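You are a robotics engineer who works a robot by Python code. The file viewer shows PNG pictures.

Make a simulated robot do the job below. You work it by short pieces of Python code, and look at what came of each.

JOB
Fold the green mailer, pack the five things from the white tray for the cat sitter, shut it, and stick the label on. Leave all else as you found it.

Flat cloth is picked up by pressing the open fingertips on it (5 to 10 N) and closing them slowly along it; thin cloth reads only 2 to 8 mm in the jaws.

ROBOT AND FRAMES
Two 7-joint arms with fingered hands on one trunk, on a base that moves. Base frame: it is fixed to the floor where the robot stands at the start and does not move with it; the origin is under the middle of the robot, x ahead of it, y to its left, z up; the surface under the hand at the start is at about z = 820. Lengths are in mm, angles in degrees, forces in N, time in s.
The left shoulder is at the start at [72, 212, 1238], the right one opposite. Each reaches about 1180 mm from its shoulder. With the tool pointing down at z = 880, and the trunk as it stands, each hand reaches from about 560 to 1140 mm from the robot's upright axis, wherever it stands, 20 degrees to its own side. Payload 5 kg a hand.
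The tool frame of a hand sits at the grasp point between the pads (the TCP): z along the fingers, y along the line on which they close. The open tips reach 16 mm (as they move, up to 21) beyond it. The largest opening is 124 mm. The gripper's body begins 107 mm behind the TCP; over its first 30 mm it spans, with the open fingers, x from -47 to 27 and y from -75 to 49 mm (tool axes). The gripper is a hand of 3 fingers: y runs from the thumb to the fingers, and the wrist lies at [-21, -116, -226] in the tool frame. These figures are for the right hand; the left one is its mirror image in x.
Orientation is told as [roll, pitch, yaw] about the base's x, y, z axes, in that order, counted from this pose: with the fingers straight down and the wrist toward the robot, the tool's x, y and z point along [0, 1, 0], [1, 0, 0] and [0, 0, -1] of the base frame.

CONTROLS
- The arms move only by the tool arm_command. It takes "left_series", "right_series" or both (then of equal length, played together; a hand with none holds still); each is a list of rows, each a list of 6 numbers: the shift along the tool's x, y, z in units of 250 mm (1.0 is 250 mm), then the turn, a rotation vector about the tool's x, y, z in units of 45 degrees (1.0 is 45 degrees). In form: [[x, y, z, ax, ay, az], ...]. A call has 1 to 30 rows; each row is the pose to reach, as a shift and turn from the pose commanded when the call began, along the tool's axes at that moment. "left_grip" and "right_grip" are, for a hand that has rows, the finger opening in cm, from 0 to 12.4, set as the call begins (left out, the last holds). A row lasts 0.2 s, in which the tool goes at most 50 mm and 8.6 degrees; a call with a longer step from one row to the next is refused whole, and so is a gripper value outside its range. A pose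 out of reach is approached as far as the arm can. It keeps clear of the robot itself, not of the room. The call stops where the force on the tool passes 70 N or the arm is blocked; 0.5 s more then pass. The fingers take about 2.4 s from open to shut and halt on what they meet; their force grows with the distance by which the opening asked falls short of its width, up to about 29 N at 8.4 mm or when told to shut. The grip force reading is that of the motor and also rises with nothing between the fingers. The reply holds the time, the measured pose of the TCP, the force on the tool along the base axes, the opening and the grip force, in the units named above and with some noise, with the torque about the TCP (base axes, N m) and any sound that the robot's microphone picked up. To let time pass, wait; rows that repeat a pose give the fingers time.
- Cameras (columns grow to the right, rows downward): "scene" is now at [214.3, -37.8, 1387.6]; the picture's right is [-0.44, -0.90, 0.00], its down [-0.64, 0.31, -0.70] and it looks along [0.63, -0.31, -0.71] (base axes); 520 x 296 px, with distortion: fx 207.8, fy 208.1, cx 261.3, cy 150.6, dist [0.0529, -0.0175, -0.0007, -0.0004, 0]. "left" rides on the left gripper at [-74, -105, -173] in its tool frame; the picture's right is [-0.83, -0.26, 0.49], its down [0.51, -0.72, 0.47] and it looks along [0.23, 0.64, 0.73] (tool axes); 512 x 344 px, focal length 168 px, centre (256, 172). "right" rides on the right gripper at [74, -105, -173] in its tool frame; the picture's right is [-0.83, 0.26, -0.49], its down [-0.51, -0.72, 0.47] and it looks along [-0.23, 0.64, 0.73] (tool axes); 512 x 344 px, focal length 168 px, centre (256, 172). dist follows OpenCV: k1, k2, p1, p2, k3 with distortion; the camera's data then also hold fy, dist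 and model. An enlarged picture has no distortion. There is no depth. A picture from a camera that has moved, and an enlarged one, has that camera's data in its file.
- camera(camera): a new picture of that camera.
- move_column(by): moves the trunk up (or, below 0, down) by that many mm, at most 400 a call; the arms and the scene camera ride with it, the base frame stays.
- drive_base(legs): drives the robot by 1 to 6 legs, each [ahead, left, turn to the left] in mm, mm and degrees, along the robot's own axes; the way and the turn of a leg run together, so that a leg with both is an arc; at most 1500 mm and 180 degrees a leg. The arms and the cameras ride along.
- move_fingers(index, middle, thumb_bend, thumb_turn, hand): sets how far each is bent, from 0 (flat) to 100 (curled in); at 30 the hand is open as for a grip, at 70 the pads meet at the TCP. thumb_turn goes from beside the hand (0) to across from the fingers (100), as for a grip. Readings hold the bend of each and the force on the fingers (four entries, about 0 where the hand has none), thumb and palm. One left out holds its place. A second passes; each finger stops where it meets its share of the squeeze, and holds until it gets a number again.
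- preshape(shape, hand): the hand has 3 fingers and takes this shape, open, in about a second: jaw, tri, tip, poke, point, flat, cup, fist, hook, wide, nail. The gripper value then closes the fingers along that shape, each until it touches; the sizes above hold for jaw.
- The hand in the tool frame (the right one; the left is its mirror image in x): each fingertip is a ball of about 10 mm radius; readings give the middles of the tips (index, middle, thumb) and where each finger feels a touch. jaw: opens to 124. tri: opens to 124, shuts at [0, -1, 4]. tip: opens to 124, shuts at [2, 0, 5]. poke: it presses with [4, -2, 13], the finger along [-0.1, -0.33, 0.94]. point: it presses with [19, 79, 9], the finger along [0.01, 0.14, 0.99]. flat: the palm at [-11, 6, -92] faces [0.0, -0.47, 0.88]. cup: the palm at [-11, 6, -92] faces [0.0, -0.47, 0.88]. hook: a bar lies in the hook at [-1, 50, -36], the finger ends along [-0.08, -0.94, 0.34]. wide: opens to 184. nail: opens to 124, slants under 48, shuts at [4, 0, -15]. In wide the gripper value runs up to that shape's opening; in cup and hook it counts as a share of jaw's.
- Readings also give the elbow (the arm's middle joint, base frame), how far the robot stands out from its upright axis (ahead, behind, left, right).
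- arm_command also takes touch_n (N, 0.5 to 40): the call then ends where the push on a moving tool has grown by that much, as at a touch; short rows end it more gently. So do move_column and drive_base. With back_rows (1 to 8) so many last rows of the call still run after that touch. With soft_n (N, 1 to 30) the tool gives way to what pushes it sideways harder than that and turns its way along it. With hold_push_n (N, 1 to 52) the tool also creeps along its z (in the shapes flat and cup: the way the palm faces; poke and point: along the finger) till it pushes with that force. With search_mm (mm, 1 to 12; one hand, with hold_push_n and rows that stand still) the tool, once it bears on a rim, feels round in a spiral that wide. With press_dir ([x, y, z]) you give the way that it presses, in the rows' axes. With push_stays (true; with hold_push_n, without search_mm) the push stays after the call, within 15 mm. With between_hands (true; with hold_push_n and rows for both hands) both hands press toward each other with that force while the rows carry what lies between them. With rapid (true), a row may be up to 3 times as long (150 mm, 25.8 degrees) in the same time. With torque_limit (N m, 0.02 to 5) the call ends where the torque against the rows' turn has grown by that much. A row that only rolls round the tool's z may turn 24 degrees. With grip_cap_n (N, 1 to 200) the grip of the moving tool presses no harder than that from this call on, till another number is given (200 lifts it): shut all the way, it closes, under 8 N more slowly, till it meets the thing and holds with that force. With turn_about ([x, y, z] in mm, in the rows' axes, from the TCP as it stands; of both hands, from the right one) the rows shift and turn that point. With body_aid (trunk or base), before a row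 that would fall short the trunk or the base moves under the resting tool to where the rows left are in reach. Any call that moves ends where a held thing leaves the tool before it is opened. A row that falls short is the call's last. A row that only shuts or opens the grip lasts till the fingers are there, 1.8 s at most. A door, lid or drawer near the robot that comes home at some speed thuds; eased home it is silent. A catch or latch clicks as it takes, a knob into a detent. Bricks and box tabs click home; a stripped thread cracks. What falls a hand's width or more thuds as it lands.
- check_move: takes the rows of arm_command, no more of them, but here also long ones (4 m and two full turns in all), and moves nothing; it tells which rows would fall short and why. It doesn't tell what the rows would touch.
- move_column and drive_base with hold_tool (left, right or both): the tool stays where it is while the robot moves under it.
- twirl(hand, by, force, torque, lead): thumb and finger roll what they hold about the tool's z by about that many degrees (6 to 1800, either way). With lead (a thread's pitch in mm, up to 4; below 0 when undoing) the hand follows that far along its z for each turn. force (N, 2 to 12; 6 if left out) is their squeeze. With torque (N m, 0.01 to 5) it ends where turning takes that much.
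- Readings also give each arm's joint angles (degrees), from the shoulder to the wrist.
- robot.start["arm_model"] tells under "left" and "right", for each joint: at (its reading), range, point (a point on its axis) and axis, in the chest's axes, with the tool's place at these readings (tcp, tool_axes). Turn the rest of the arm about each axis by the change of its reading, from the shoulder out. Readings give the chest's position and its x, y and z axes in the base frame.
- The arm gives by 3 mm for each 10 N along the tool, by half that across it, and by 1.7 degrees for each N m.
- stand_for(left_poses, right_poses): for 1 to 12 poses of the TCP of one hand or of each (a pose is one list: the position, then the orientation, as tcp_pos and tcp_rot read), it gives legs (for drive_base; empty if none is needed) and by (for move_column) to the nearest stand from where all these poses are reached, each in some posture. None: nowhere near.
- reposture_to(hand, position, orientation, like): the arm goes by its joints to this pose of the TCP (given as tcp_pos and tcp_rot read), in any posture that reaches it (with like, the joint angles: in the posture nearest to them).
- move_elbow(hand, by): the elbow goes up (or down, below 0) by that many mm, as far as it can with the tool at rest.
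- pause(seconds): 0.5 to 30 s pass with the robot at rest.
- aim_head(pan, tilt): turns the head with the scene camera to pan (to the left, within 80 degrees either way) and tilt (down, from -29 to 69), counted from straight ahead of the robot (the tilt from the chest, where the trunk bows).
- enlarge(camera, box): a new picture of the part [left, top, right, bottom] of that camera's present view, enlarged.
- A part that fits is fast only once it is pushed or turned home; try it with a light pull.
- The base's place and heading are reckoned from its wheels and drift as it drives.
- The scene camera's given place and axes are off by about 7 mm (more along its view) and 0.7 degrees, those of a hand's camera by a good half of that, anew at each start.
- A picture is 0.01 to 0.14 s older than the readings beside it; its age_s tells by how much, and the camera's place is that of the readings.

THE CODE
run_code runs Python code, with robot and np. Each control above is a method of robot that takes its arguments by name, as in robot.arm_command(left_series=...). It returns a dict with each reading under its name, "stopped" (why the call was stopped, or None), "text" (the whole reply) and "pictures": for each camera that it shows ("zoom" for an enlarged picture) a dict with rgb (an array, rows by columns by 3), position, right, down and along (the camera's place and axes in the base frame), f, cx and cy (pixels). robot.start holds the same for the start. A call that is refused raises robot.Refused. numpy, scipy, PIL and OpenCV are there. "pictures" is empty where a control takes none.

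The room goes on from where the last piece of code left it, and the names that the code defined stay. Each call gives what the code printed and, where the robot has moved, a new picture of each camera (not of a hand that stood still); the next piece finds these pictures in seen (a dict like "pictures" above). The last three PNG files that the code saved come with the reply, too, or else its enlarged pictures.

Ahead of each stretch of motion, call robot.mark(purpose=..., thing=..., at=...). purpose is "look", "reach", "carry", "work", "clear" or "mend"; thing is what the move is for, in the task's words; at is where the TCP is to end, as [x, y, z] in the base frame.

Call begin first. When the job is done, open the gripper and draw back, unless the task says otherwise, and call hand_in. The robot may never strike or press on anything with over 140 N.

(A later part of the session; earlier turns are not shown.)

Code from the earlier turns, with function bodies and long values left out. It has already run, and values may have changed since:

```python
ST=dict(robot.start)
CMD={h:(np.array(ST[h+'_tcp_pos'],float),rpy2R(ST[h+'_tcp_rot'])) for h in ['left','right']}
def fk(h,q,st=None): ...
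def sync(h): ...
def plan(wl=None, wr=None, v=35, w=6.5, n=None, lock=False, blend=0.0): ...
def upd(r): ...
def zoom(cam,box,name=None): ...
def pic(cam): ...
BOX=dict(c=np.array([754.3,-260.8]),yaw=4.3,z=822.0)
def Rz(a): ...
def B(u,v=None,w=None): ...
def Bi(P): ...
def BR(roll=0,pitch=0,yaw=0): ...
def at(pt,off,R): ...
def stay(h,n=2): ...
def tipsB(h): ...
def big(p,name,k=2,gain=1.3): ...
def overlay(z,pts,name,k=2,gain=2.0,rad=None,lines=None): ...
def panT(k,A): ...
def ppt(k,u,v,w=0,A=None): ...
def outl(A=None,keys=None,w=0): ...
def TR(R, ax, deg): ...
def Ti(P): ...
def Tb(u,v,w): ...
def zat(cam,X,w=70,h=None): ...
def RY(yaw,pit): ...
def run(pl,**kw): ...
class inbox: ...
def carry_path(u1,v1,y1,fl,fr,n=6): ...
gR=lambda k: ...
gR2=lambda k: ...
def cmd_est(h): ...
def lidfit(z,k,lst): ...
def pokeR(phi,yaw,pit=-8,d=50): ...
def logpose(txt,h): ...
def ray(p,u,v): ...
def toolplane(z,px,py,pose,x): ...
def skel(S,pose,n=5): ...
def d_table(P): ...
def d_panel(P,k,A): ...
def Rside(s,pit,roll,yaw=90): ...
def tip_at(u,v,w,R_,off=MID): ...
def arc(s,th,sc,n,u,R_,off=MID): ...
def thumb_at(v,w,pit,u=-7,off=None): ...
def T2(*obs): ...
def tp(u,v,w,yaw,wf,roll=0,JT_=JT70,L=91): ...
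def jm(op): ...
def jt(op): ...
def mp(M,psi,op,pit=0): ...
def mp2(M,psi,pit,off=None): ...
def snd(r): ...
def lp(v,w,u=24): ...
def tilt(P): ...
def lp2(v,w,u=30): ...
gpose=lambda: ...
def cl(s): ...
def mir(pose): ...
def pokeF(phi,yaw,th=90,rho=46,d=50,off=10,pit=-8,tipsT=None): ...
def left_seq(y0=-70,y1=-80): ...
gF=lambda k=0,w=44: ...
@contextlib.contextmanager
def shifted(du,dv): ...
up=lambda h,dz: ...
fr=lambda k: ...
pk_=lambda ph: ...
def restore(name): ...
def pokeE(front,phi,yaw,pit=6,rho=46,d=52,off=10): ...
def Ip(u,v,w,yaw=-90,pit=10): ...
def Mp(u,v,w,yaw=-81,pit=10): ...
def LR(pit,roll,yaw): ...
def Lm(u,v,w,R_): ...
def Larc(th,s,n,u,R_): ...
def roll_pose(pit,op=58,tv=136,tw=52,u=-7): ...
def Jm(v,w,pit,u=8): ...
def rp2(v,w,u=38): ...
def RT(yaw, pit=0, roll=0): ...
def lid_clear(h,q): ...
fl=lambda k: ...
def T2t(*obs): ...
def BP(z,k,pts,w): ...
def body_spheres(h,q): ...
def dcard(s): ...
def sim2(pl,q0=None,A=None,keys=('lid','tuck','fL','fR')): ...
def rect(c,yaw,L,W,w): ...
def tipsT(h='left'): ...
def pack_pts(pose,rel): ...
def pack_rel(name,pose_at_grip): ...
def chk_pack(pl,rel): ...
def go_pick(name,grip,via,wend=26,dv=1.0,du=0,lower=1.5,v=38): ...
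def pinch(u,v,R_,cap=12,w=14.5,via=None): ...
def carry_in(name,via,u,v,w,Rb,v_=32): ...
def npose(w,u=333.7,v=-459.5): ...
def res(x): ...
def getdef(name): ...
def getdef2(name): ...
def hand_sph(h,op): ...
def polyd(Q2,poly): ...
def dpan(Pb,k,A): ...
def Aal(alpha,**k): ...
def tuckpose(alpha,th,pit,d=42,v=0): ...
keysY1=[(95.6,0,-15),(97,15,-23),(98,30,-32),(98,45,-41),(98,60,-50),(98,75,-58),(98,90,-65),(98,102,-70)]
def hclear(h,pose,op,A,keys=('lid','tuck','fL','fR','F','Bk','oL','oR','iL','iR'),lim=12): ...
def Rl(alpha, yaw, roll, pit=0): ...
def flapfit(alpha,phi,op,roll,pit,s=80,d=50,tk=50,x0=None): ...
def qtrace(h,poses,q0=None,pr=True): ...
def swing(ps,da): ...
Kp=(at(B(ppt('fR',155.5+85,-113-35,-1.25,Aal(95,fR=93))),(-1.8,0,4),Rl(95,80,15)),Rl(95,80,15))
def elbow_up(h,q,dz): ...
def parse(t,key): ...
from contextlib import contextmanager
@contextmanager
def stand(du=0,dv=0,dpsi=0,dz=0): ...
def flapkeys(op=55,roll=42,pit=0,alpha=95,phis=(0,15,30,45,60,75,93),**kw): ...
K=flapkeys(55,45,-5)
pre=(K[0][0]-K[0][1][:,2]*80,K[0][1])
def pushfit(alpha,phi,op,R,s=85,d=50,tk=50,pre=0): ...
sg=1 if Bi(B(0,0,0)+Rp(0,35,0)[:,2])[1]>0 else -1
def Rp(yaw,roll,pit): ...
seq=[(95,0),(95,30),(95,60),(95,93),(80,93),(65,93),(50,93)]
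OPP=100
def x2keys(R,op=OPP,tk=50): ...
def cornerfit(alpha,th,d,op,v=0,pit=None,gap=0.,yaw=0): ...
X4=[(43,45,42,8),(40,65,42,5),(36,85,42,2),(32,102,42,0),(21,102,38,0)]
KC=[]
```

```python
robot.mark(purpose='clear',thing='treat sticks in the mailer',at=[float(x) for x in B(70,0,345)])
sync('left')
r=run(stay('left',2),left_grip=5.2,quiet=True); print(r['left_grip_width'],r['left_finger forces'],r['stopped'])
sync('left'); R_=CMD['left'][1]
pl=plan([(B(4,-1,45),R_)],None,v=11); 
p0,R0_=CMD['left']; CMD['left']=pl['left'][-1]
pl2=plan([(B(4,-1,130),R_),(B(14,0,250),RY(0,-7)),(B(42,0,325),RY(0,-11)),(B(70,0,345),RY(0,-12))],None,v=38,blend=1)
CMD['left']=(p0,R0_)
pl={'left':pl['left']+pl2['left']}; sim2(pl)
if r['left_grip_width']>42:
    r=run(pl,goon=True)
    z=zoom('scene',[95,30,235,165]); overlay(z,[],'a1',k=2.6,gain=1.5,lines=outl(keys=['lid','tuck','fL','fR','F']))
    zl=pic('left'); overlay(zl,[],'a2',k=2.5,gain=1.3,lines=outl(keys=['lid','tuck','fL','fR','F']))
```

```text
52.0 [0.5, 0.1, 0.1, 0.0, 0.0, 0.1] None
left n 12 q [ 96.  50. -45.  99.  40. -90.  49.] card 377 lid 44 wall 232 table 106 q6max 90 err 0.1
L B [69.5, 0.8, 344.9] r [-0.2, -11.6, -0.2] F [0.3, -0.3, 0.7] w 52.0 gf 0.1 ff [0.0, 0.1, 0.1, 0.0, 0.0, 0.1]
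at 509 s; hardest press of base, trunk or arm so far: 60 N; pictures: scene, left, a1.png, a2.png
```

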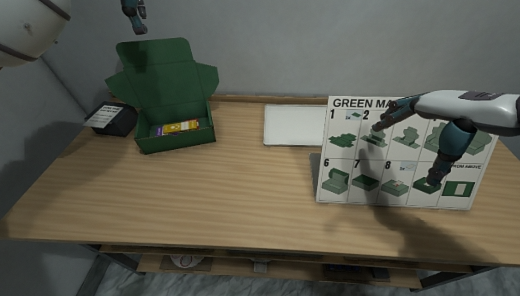

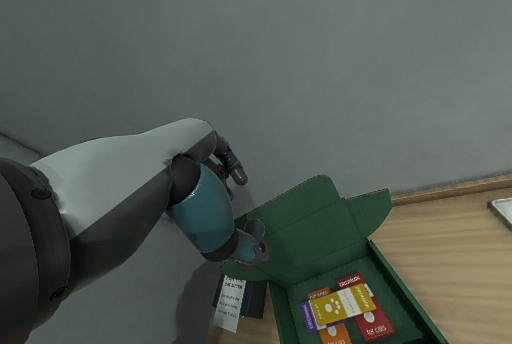

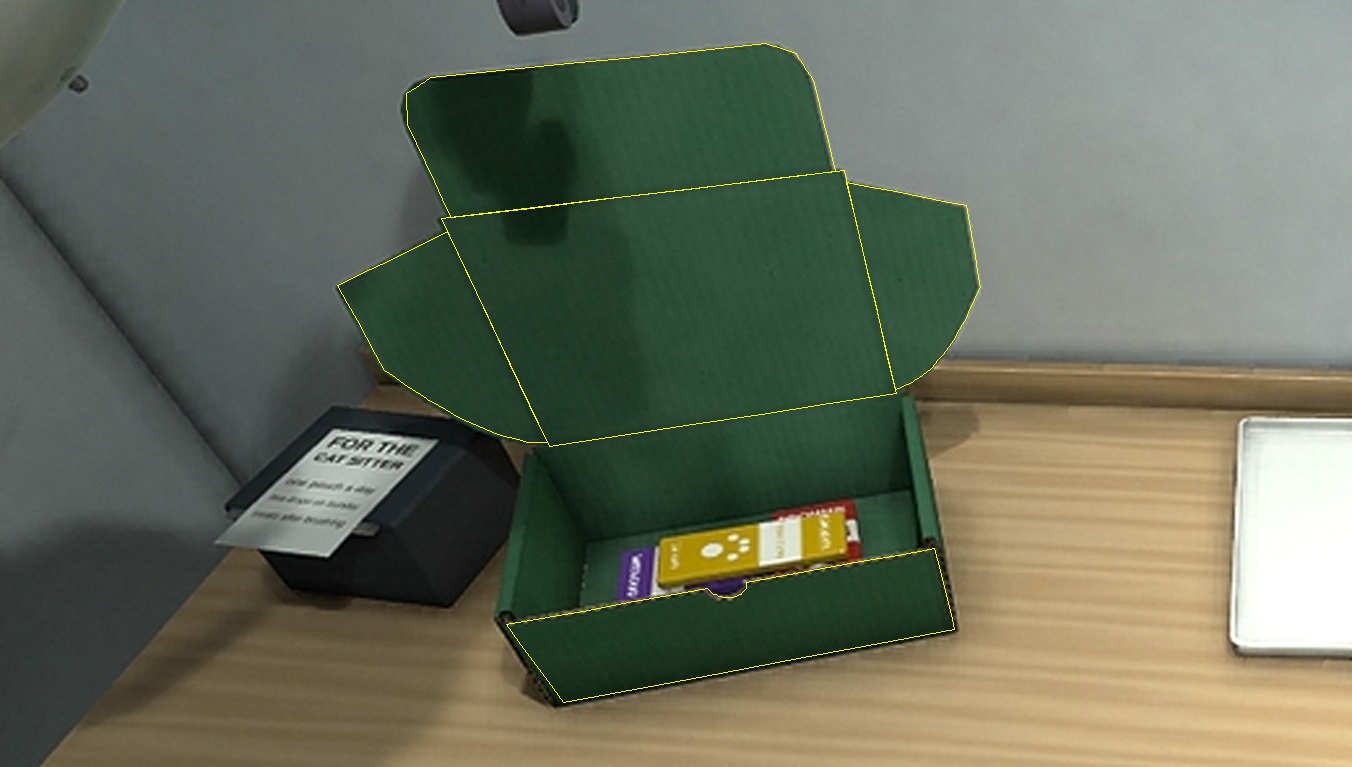

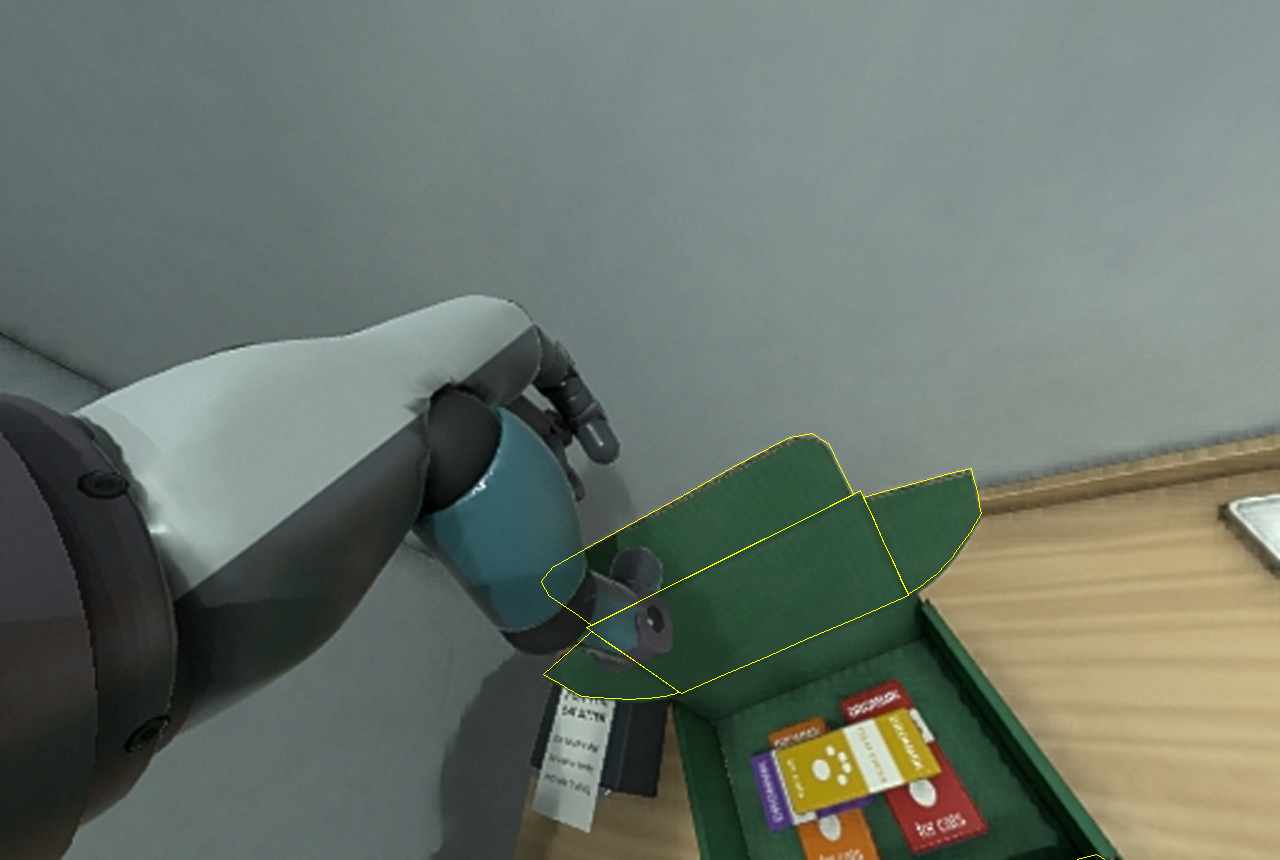

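```python
DS=zoom('scene',[78,92,148,140]); big(DS,'a1',2.6,1.6)
DL=zoom('left',[195,262,295,340]); big(DL,'a2',2.4,1.6)
PL=zoom('left',[270,244,420,344]); overlay(PL,[],'a3',k=2.4,gain=1.4,lines=[B(np.array([[-66,-106,w],[-66,106,w],[70,106,w],[70,-106,w],[-66,-106,w]],float)) for w in (0,)])
print(DS['rgb'].shape,DL['rgb'].shape)
```

```text
(295, 520, 3) (344, 512, 3)
at 509 s; hardest press of base, trunk or arm so far: 60 N; pictures: a1.png, a2.png, a3.png
```

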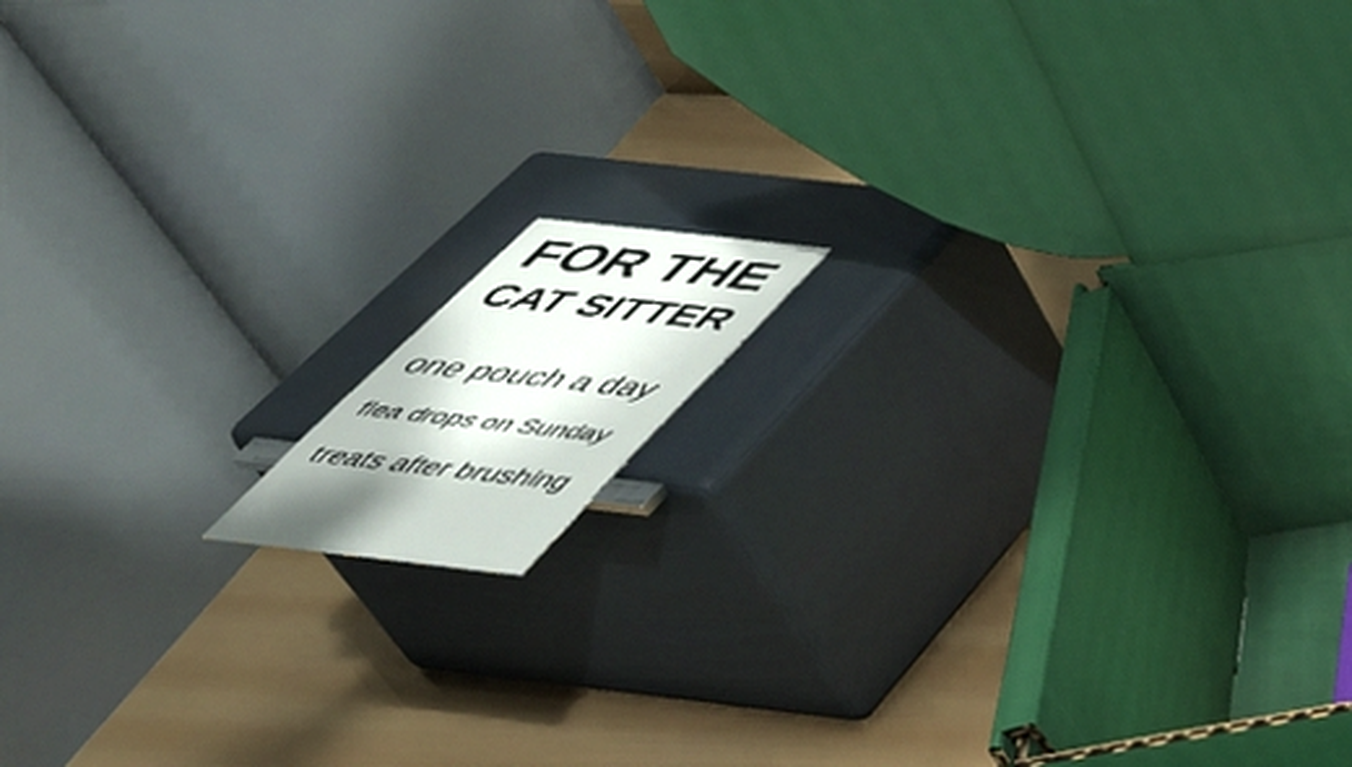

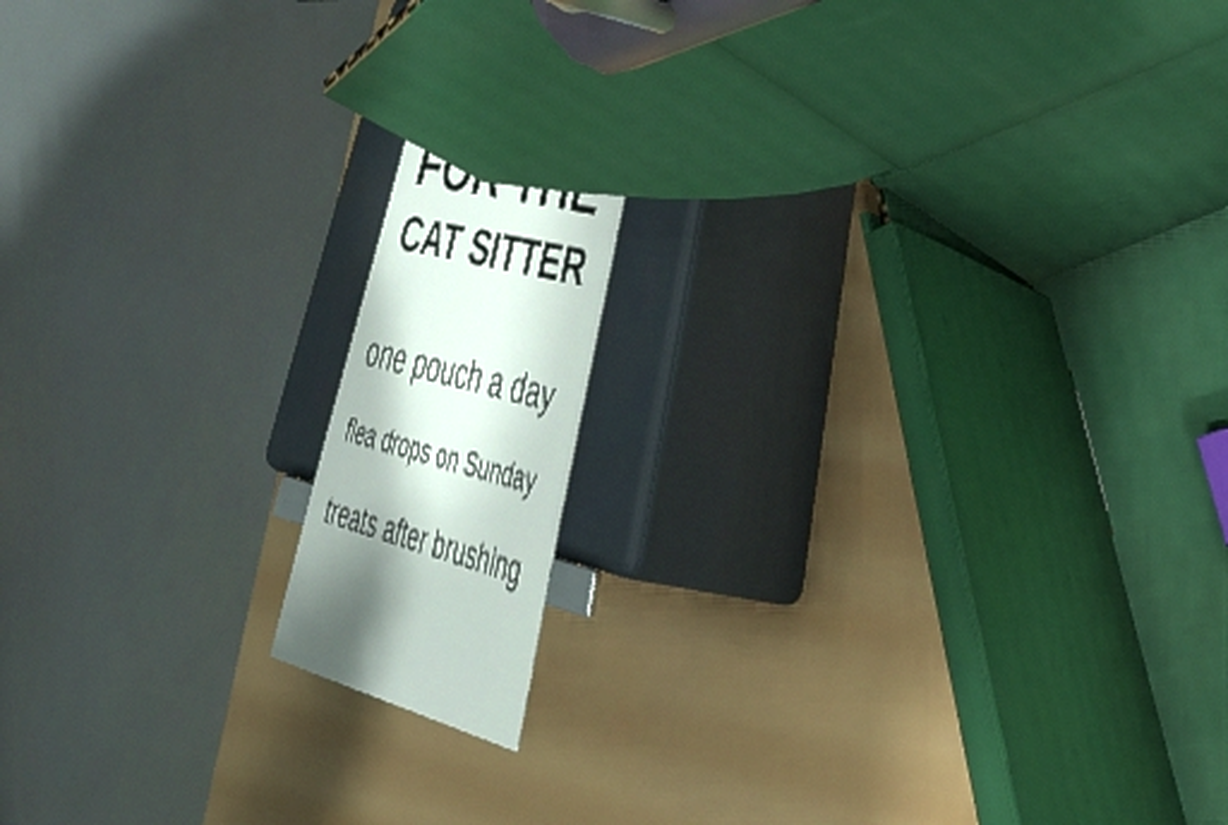

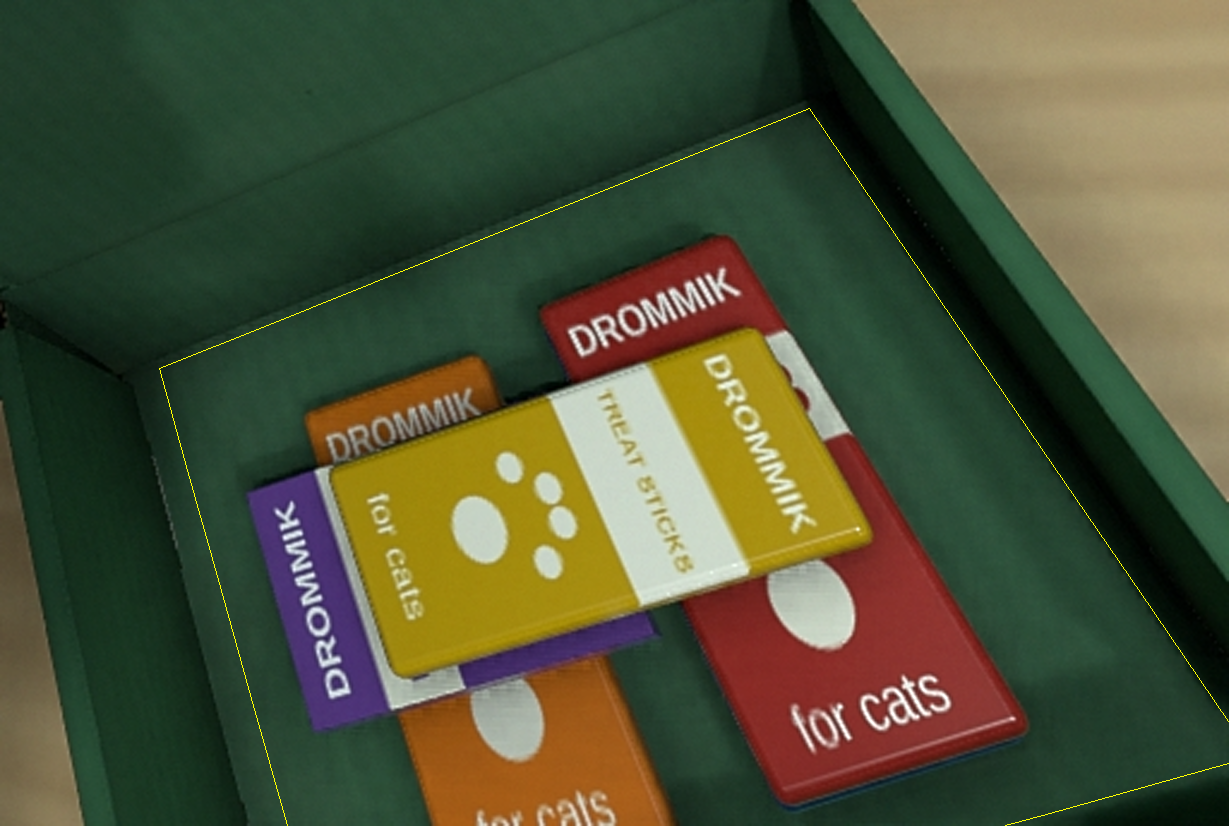

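```python
print('label FL',T2t((DS,2.6,203,539),(DL,2.4,271,655)))
print('label FR',T2t((DS,2.6,524,577),(DL,2.4,518,751)))
print('bar FR',T2t((DS,2.6,648,502),(DL,2.4,586,614)))
print('disp FR top',T2t((DS,2.6,708,490),(DL,2.4,632,572)))
print('disp FR bot',T2t((DS,2.6,866,716),(DL,2.4,797,603)))
print('disp FL top',T2t((DS,2.6,234,432),(DL,2.4,268,464)))
for w in (78,82,86): print(w,BP(DS,2.6,[(203,539),(524,577),(831,249),(538,218),(708,490),(912,272),(955,228),(535,153),(234,432)],w))
print(BP(DS,2.6,[(866,716),(420,668)],-2))
```

```text
label FL ([146.7, 387.5, 72.2], [0.7, 0.7])
label FR ([137.9, 311.2, 72.4], [0.5, 0.5])
bar FR ([161.1, 295.7, 74.2], [0.0, 0.0])
disp FR top ([168.8, 287.3, 71.2], [0.4, 0.4])
disp FR bot ([168.3, 285.9, 1.6], [0.1, 0.1])
disp FL top ([181.4, 401.3, 72.6], [0.9, 0.9])
78 [[140.9 381. ]
 [132.2 305.5]
 [246.5 294.5]
 [255.2 369.7]
 [161.4 280.4]
 [238.8 271.4]
 [255.8 269. ]
 [280.5 384.4]
 [175.7 395.4]]
82 [[136.7 375.8]
 [128.1 300.9]
 [241.4 290. ]
 [250.  364.6]
 [157.  276. ]
 [233.8 267.1]
 [250.6 264.7]
 [275.1 379.1]
 [171.2 390.1]]
86 [[132.4 370.6]
 [123.9 296.4]
 [236.3 285.5]
 [244.8 359.5]
 [152.6 271.7]
 [228.7 262.8]
 [245.4 260.4]
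 [269.7 373.9]
 [166.7 384.8]]
[[171.8 289.4]
 [183.  404.7]]
at 509 s; hardest press of base, trunk or arm so far: 60 N; pictures: none, as the robot has not moved
```

```python
keysY1=[(95.6,0,-12),(97,15,-21),(98,30,-31),(98,45,-41),(98,60,-50),(98,75,-59),(98,90,-67),(98,110,-76)]
p0=tuckpose(*keysY1[0])
robot.mark(purpose='reach',thing='tuck flap of the green mailer',at=[float(x) for x in p0[0]])
r=upd(robot.preshape(shape='jaw',hand='left')); sync('left')
pl=plan([(B(98,-1,325),p0[1]),(B(101,-1.8,300),p0[1]),p0],None,v=13,blend=1)
r=run(pl,left_grip=3.6,grip_cap_n=14)
print(tipsB('left'))
z=zoom('scene',[95,10,235,145]); overlay(z,[],'a1',k=2.6,gain=1.5,lines=outl(keys=['lid','tuck','fL','fR','F']))
```

```text
L B [103.1, -1.5, 272.3] r [0.2, -11.8, -0.2] F [-0.1, 0.0, 0.6] w 42.5 gf 0.1 ff [0.1, 0.1, 0.0, 0.0, 0.0, 0.1]
[[129.6  -9.  272.7]
 [133.3  13.4 274.5]
 [ 71.6  -1.7 262.7]]
at 512 s; hardest press of base, trunk or arm so far: 60 N; pictures: scene, left, a1.png
```

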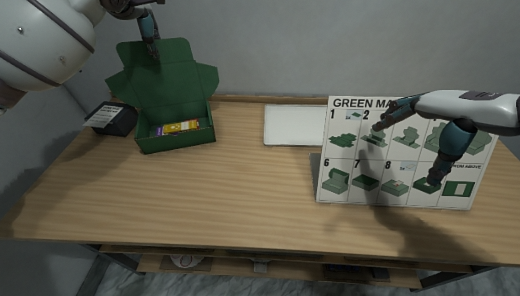

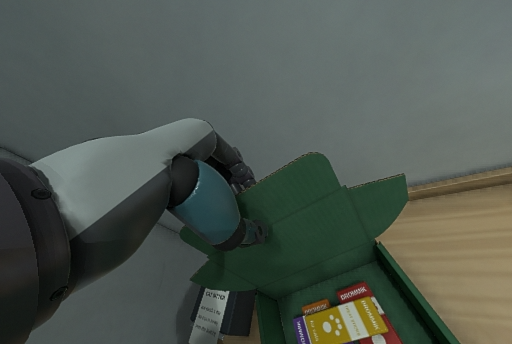

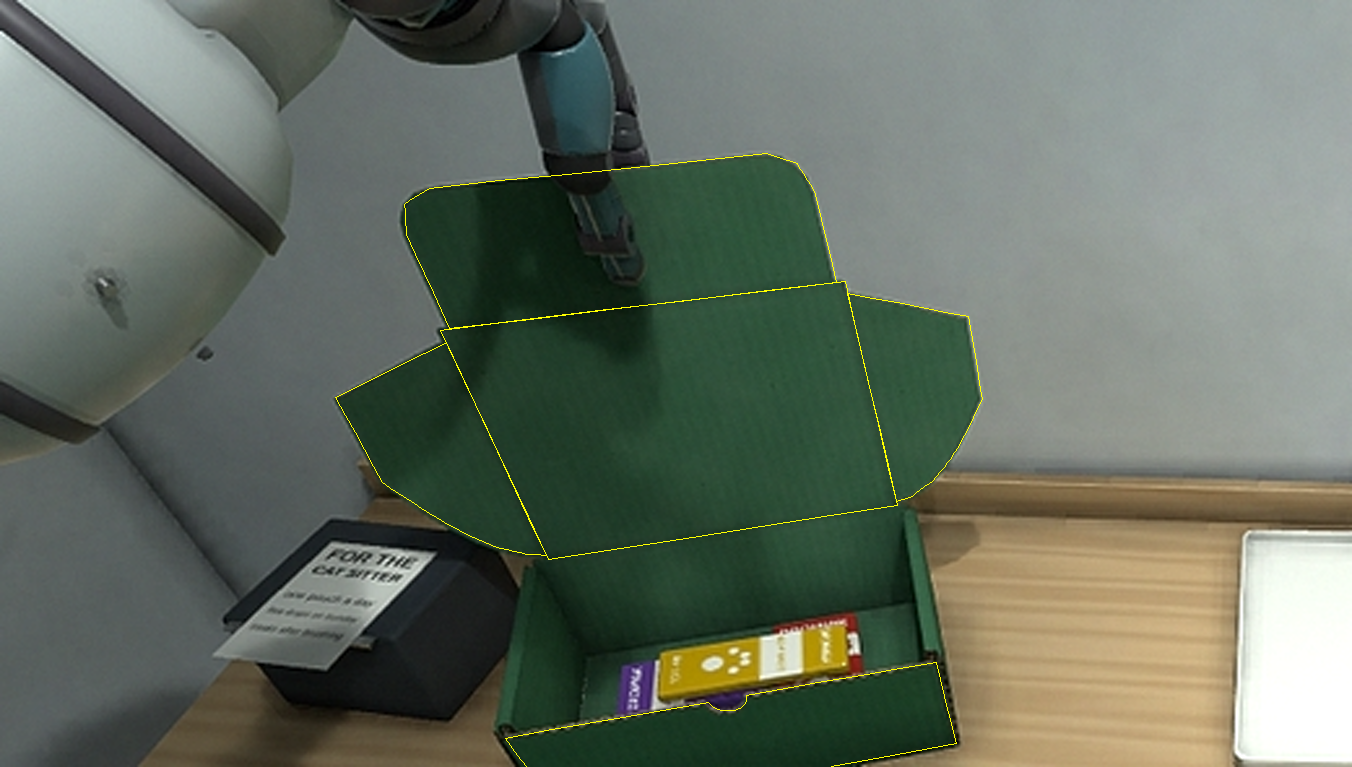

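```python
KY=[tuckpose(*k) for k in keysY1]
robot.mark(purpose='work',thing='tuck flap of the green mailer',at=[float(x) for x in KY[-1][0]])
r=run(stay('left',1),left_grip=0,grip_cap_n=14); print(tipsB('left'),r['left_fingertips'])
if r['left_grip_width']<9 and max(r['left_finger forces'])>3:
    pl=plan(KY[1:4],None,v=7,w=5)
    r=run(pl,touch_n=14); print(tipsB('left'),r['left_ft_torque'])
z=zoom('scene',[95,10,235,145]); overlay(z,[],'a1',k=2.6,gain=1.5,lines=outl(Aal(98,tuck=45),keys=['lid','tuck','fL','fR','F']))
```

```text
L B [102.6, -1.7, 272.4] r [0.2, -11.7, -0.1] F [-0.3, -1.2, 1.0] w 0.1 gf 14.3 ff [9.6, 2.0, 0.0, 0.1, 12.2, 0.1]
  > left_touch: [[-6.4, -1.9, 2.9], [16.3, -2.2, 1.3], [0.1, -6.1, 5.2]]
[[108.2  -9.8 268.7]
 [109.2  13.9 269.9]
 [ 89.4  -2.7 266.5]] [[-8.1, 4.8, 4.7], [15.6, 6.0, 3.8], [-1.0, -14.1, 3.1]]
!! off left 7.5 0.4
L B [72.9, -0.3, 269.0] r [-0.4, -41.2, 0.2] F [-0.3, -0.5, 11.6] w 0.1 gf 14.3 ff [12.7, 4.5, 0.0, 0.0, 14.0, 0.0]
  > left_touch: [[-8.5, -0.2, 2.6], [15.6, 0.0, 2.8], [0.3, -3.9, 5.6]]
[[ 81.1  -9.7 268.6]
 [ 82.   15.9 269.7]
 [ 66.2  -0.7 258.1]] [-0.1, 0.14, 0.04]
at 516 s; hardest press of base, trunk or arm so far: 60 N; pictures: scene, left, a1.png
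```

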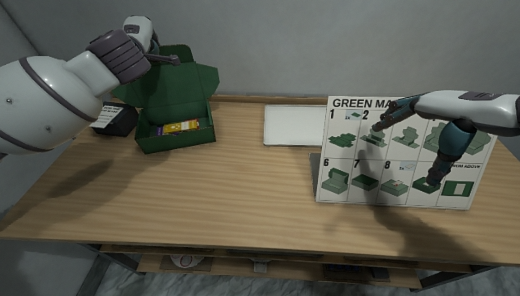

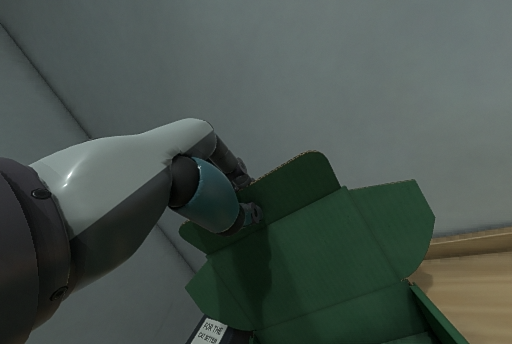

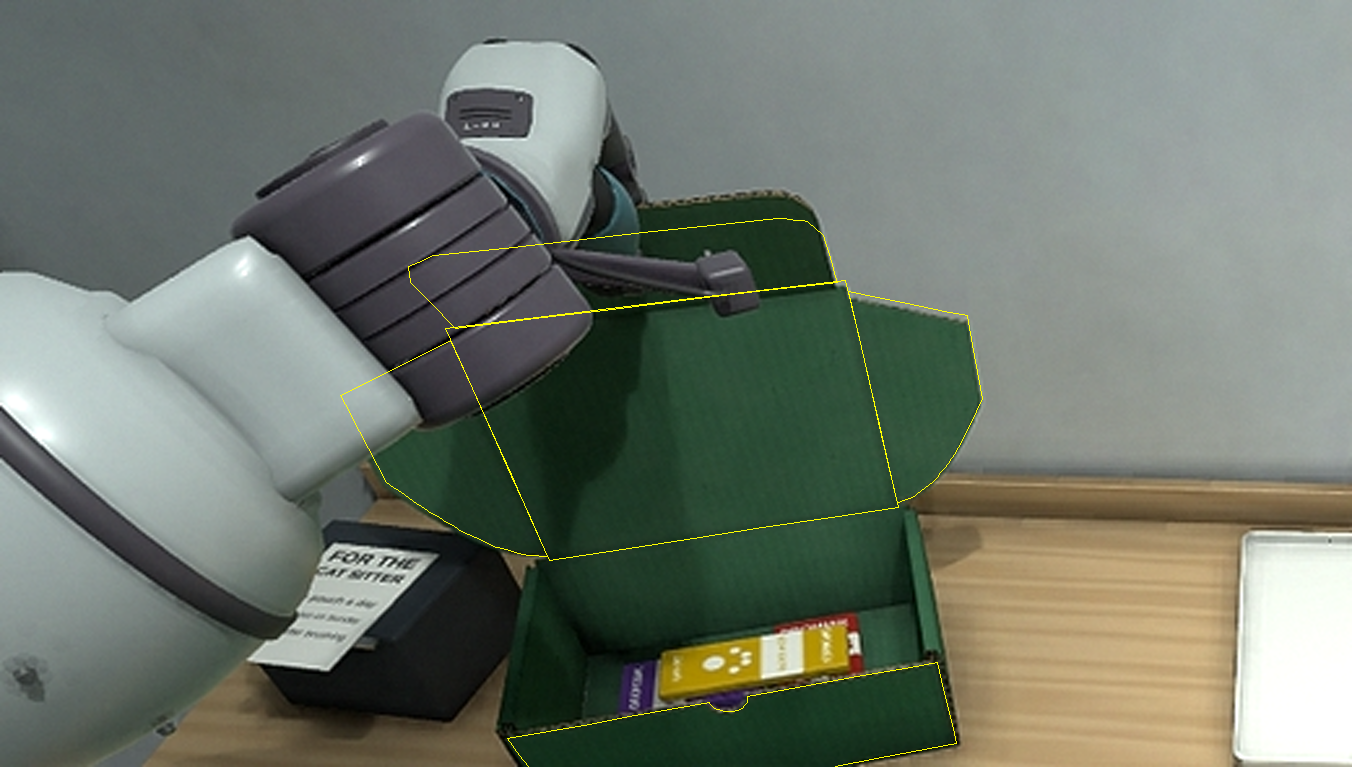

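```python
zl=zoom('left',[230,130,460,344]); overlay(zl,[],'a2',k=2.4,gain=1.6,lines=outl(Aal(96,tuck=32),keys=['lid','tuck','fL','fR','Bk']))
zr=zat('right',B(60,-40,190),w=110); overlay(zr,[],'a3',k=2.4,gain=1.6,lines=outl(Aal(96,tuck=32),keys=['lid','tuck','fL','fR','Bk','F']))
print(Bi(CMD['left'][0]))
```

```text
[ 72.89481374  -0.27711989 269.        ]
at 516 s; hardest press of base, trunk or arm so far: 60 N; pictures: a2.png, a3.png
```

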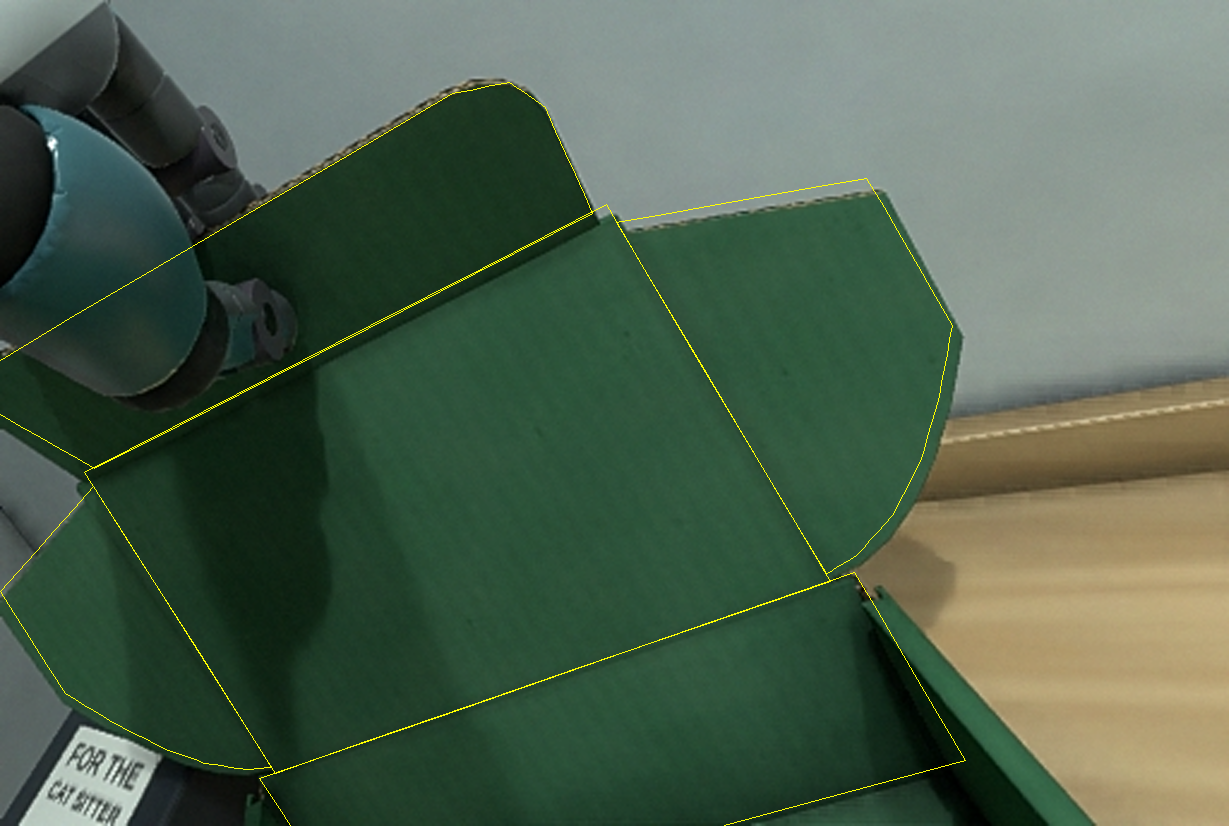

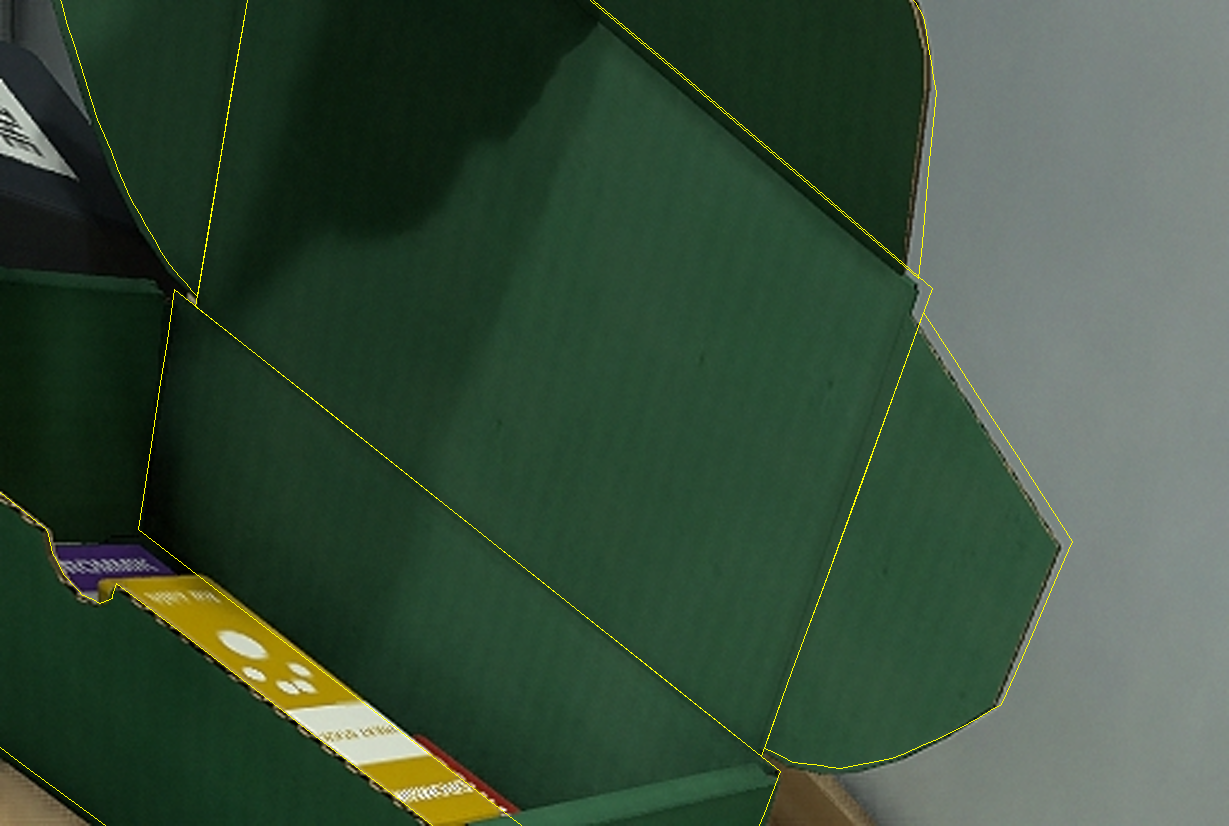

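```python
CMD['left']=KY[3]
def FT(h,r=None):
    r=r or ST; Q=Rz(-BOX['yaw']); return (Q@np.array(r[h+'_wrist_force'],float)).round(1),(Q@np.array(r[h+'_ft_torque'],float)).round(2)
print(FT('left'))
pl=plan(KY[4:6],None,v=7,w=5)
r=run(pl,touch_n=14); print(tipsB('left'),FT('left'))
zl=zoom('left',[230,100,460,314]); overlay(zl,[],'a2',k=2.4,gain=1.6,lines=outl(Aal(96,tuck=70),keys=['lid','tuck','fL','fR','Bk']))
zr=zat('right',B(60,-20,215),w=125); overlay(zr,[],'a3',k=2.4,gain=1.6,lines=outl(Aal(96,tuck=70),keys=['lid','tuck','fL','fR','Bk','F']))
```

```text
(array([-0.5, -0.3, 11.6]), array([-0.04,  0.17,  0.04]))
!! off left 6.4 0.8
L B [60.2, -1.2, 250.7] r [-0.3, -59.8, 0.1] F [-0.1, 0.1, 9.3] w 0.1 gf 13.8 ff [14.1, 4.1, 0.0, 0.1, 10.6, 0.0]
  > left_touch: [[-8.4, -0.6, 4.7], [15.0, 0.1, 3.5], [-0.4, -2.8, 2.8]]
[[ 67.8  -9.7 254.3]
 [ 68.4  14.9 254.4]
 [ 57.7  -1.1 240.6]] (array([-0.1,  0.1,  9.3]), array([-0.04, -0.13, -0.02]))
at 518 s; hardest press of base, trunk or arm so far: 60 N; pictures: scene, left, a2.png, a3.png
```

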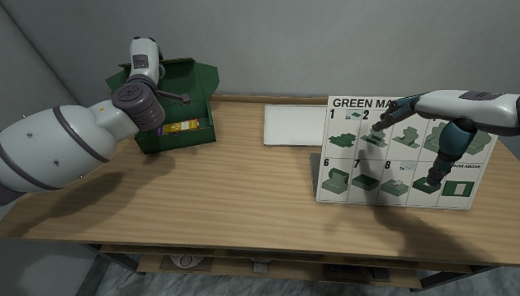

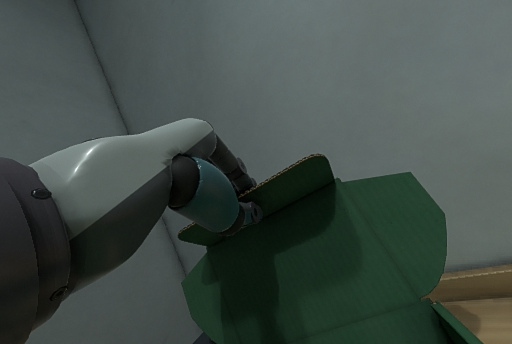

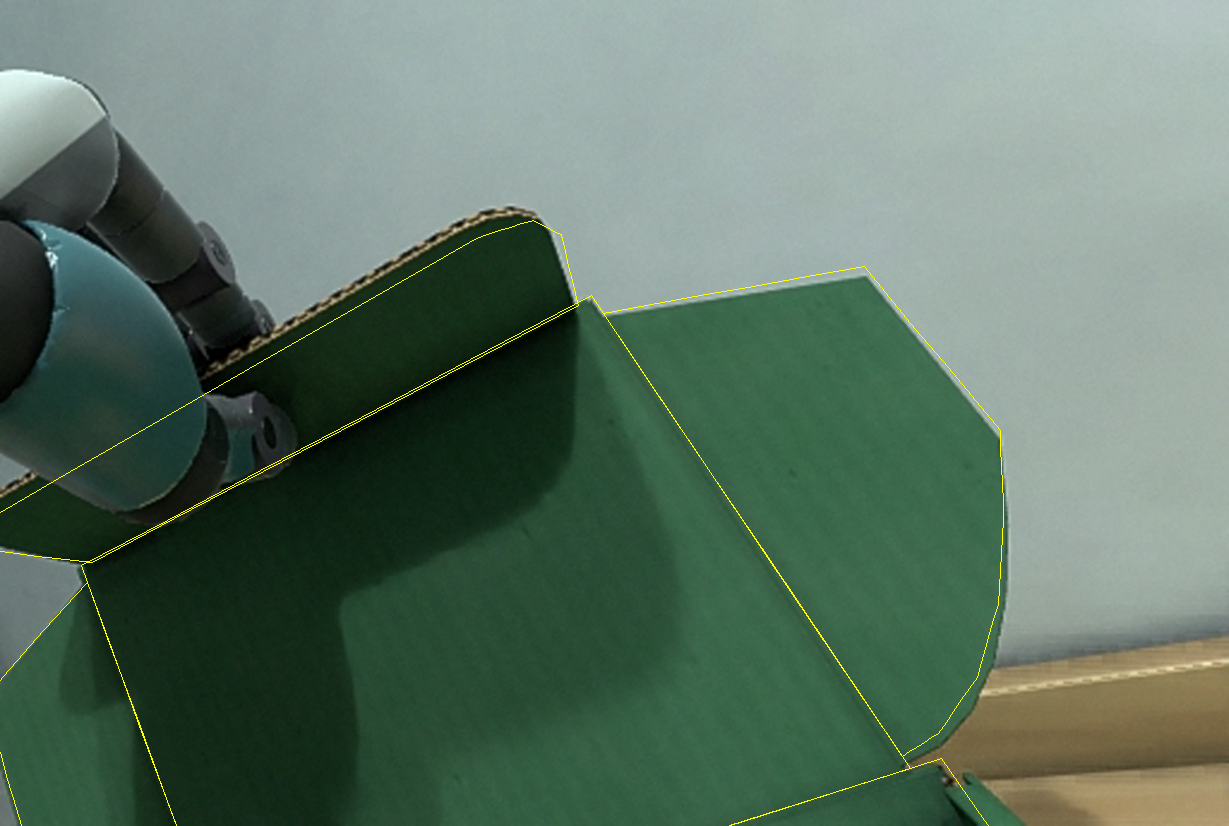

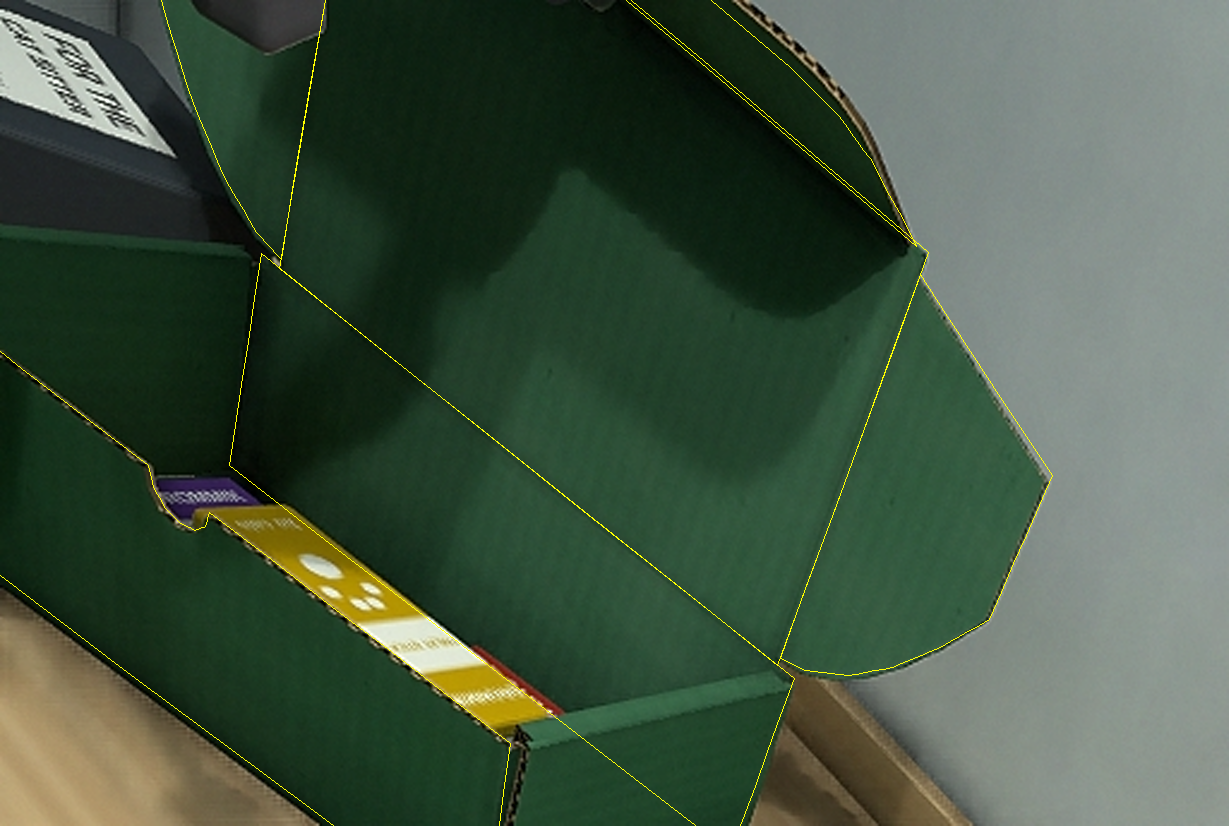

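```python
CMD['left']=KY[5]
KY[6]=tuckpose(98,92,-70); KY[7]=tuckpose(98,113,-80)
pl=plan(KY[6:8],None,v=7,w=5); sim2(pl,None,Aal(97,tuck=110),keys=('F','lid'))
r=run(pl,touch_n=12); print(tipsB('left'),FT('left'))
zl=zoom('left',[230,100,460,314]); overlay(zl,[],'a2',k=2.4,gain=1.6,lines=outl(Aal(97,tuck=107),keys=['lid','tuck','fL','fR','Bk']))
zr=zat('right',B(60,-20,215),w=125); overlay(zr,[],'a3',k=2.4,gain=1.6,lines=outl(Aal(97,tuck=107),keys=['lid','tuck','fL','fR','Bk','F']))
```

```text
left n 5 q [ 61.  53. -51. 105. -63. -64. 106.] card 344 lid 34 wall 230 table 61 q6max 64 err 0.0
L B [59.8, -1.3, 221.5] r [-1.3, -81.2, 0.8] F [-1.5, 0.3, 10.1] w 0.1 gf 14.0 ff [17.2, 4.9, 0.1, 0.0, 12.3, 0.0]
  > left_touch: [[-8.1, 1.2, 7.2], [16.2, 0.8, 6.3], [0.1, -3.8, 1.2]]
[[ 66.4  -9.6 228. ]
 [ 65.2  13.8 228.3]
 [ 60.8  -1.2 209.4]] (array([-1.3,  0.9, 10.1]), array([-0.05, -0.26, -0.08]))
at 520 s; hardest press of base, trunk or arm so far: 60 N; pictures: scene, left, a2.png, a3.png
```

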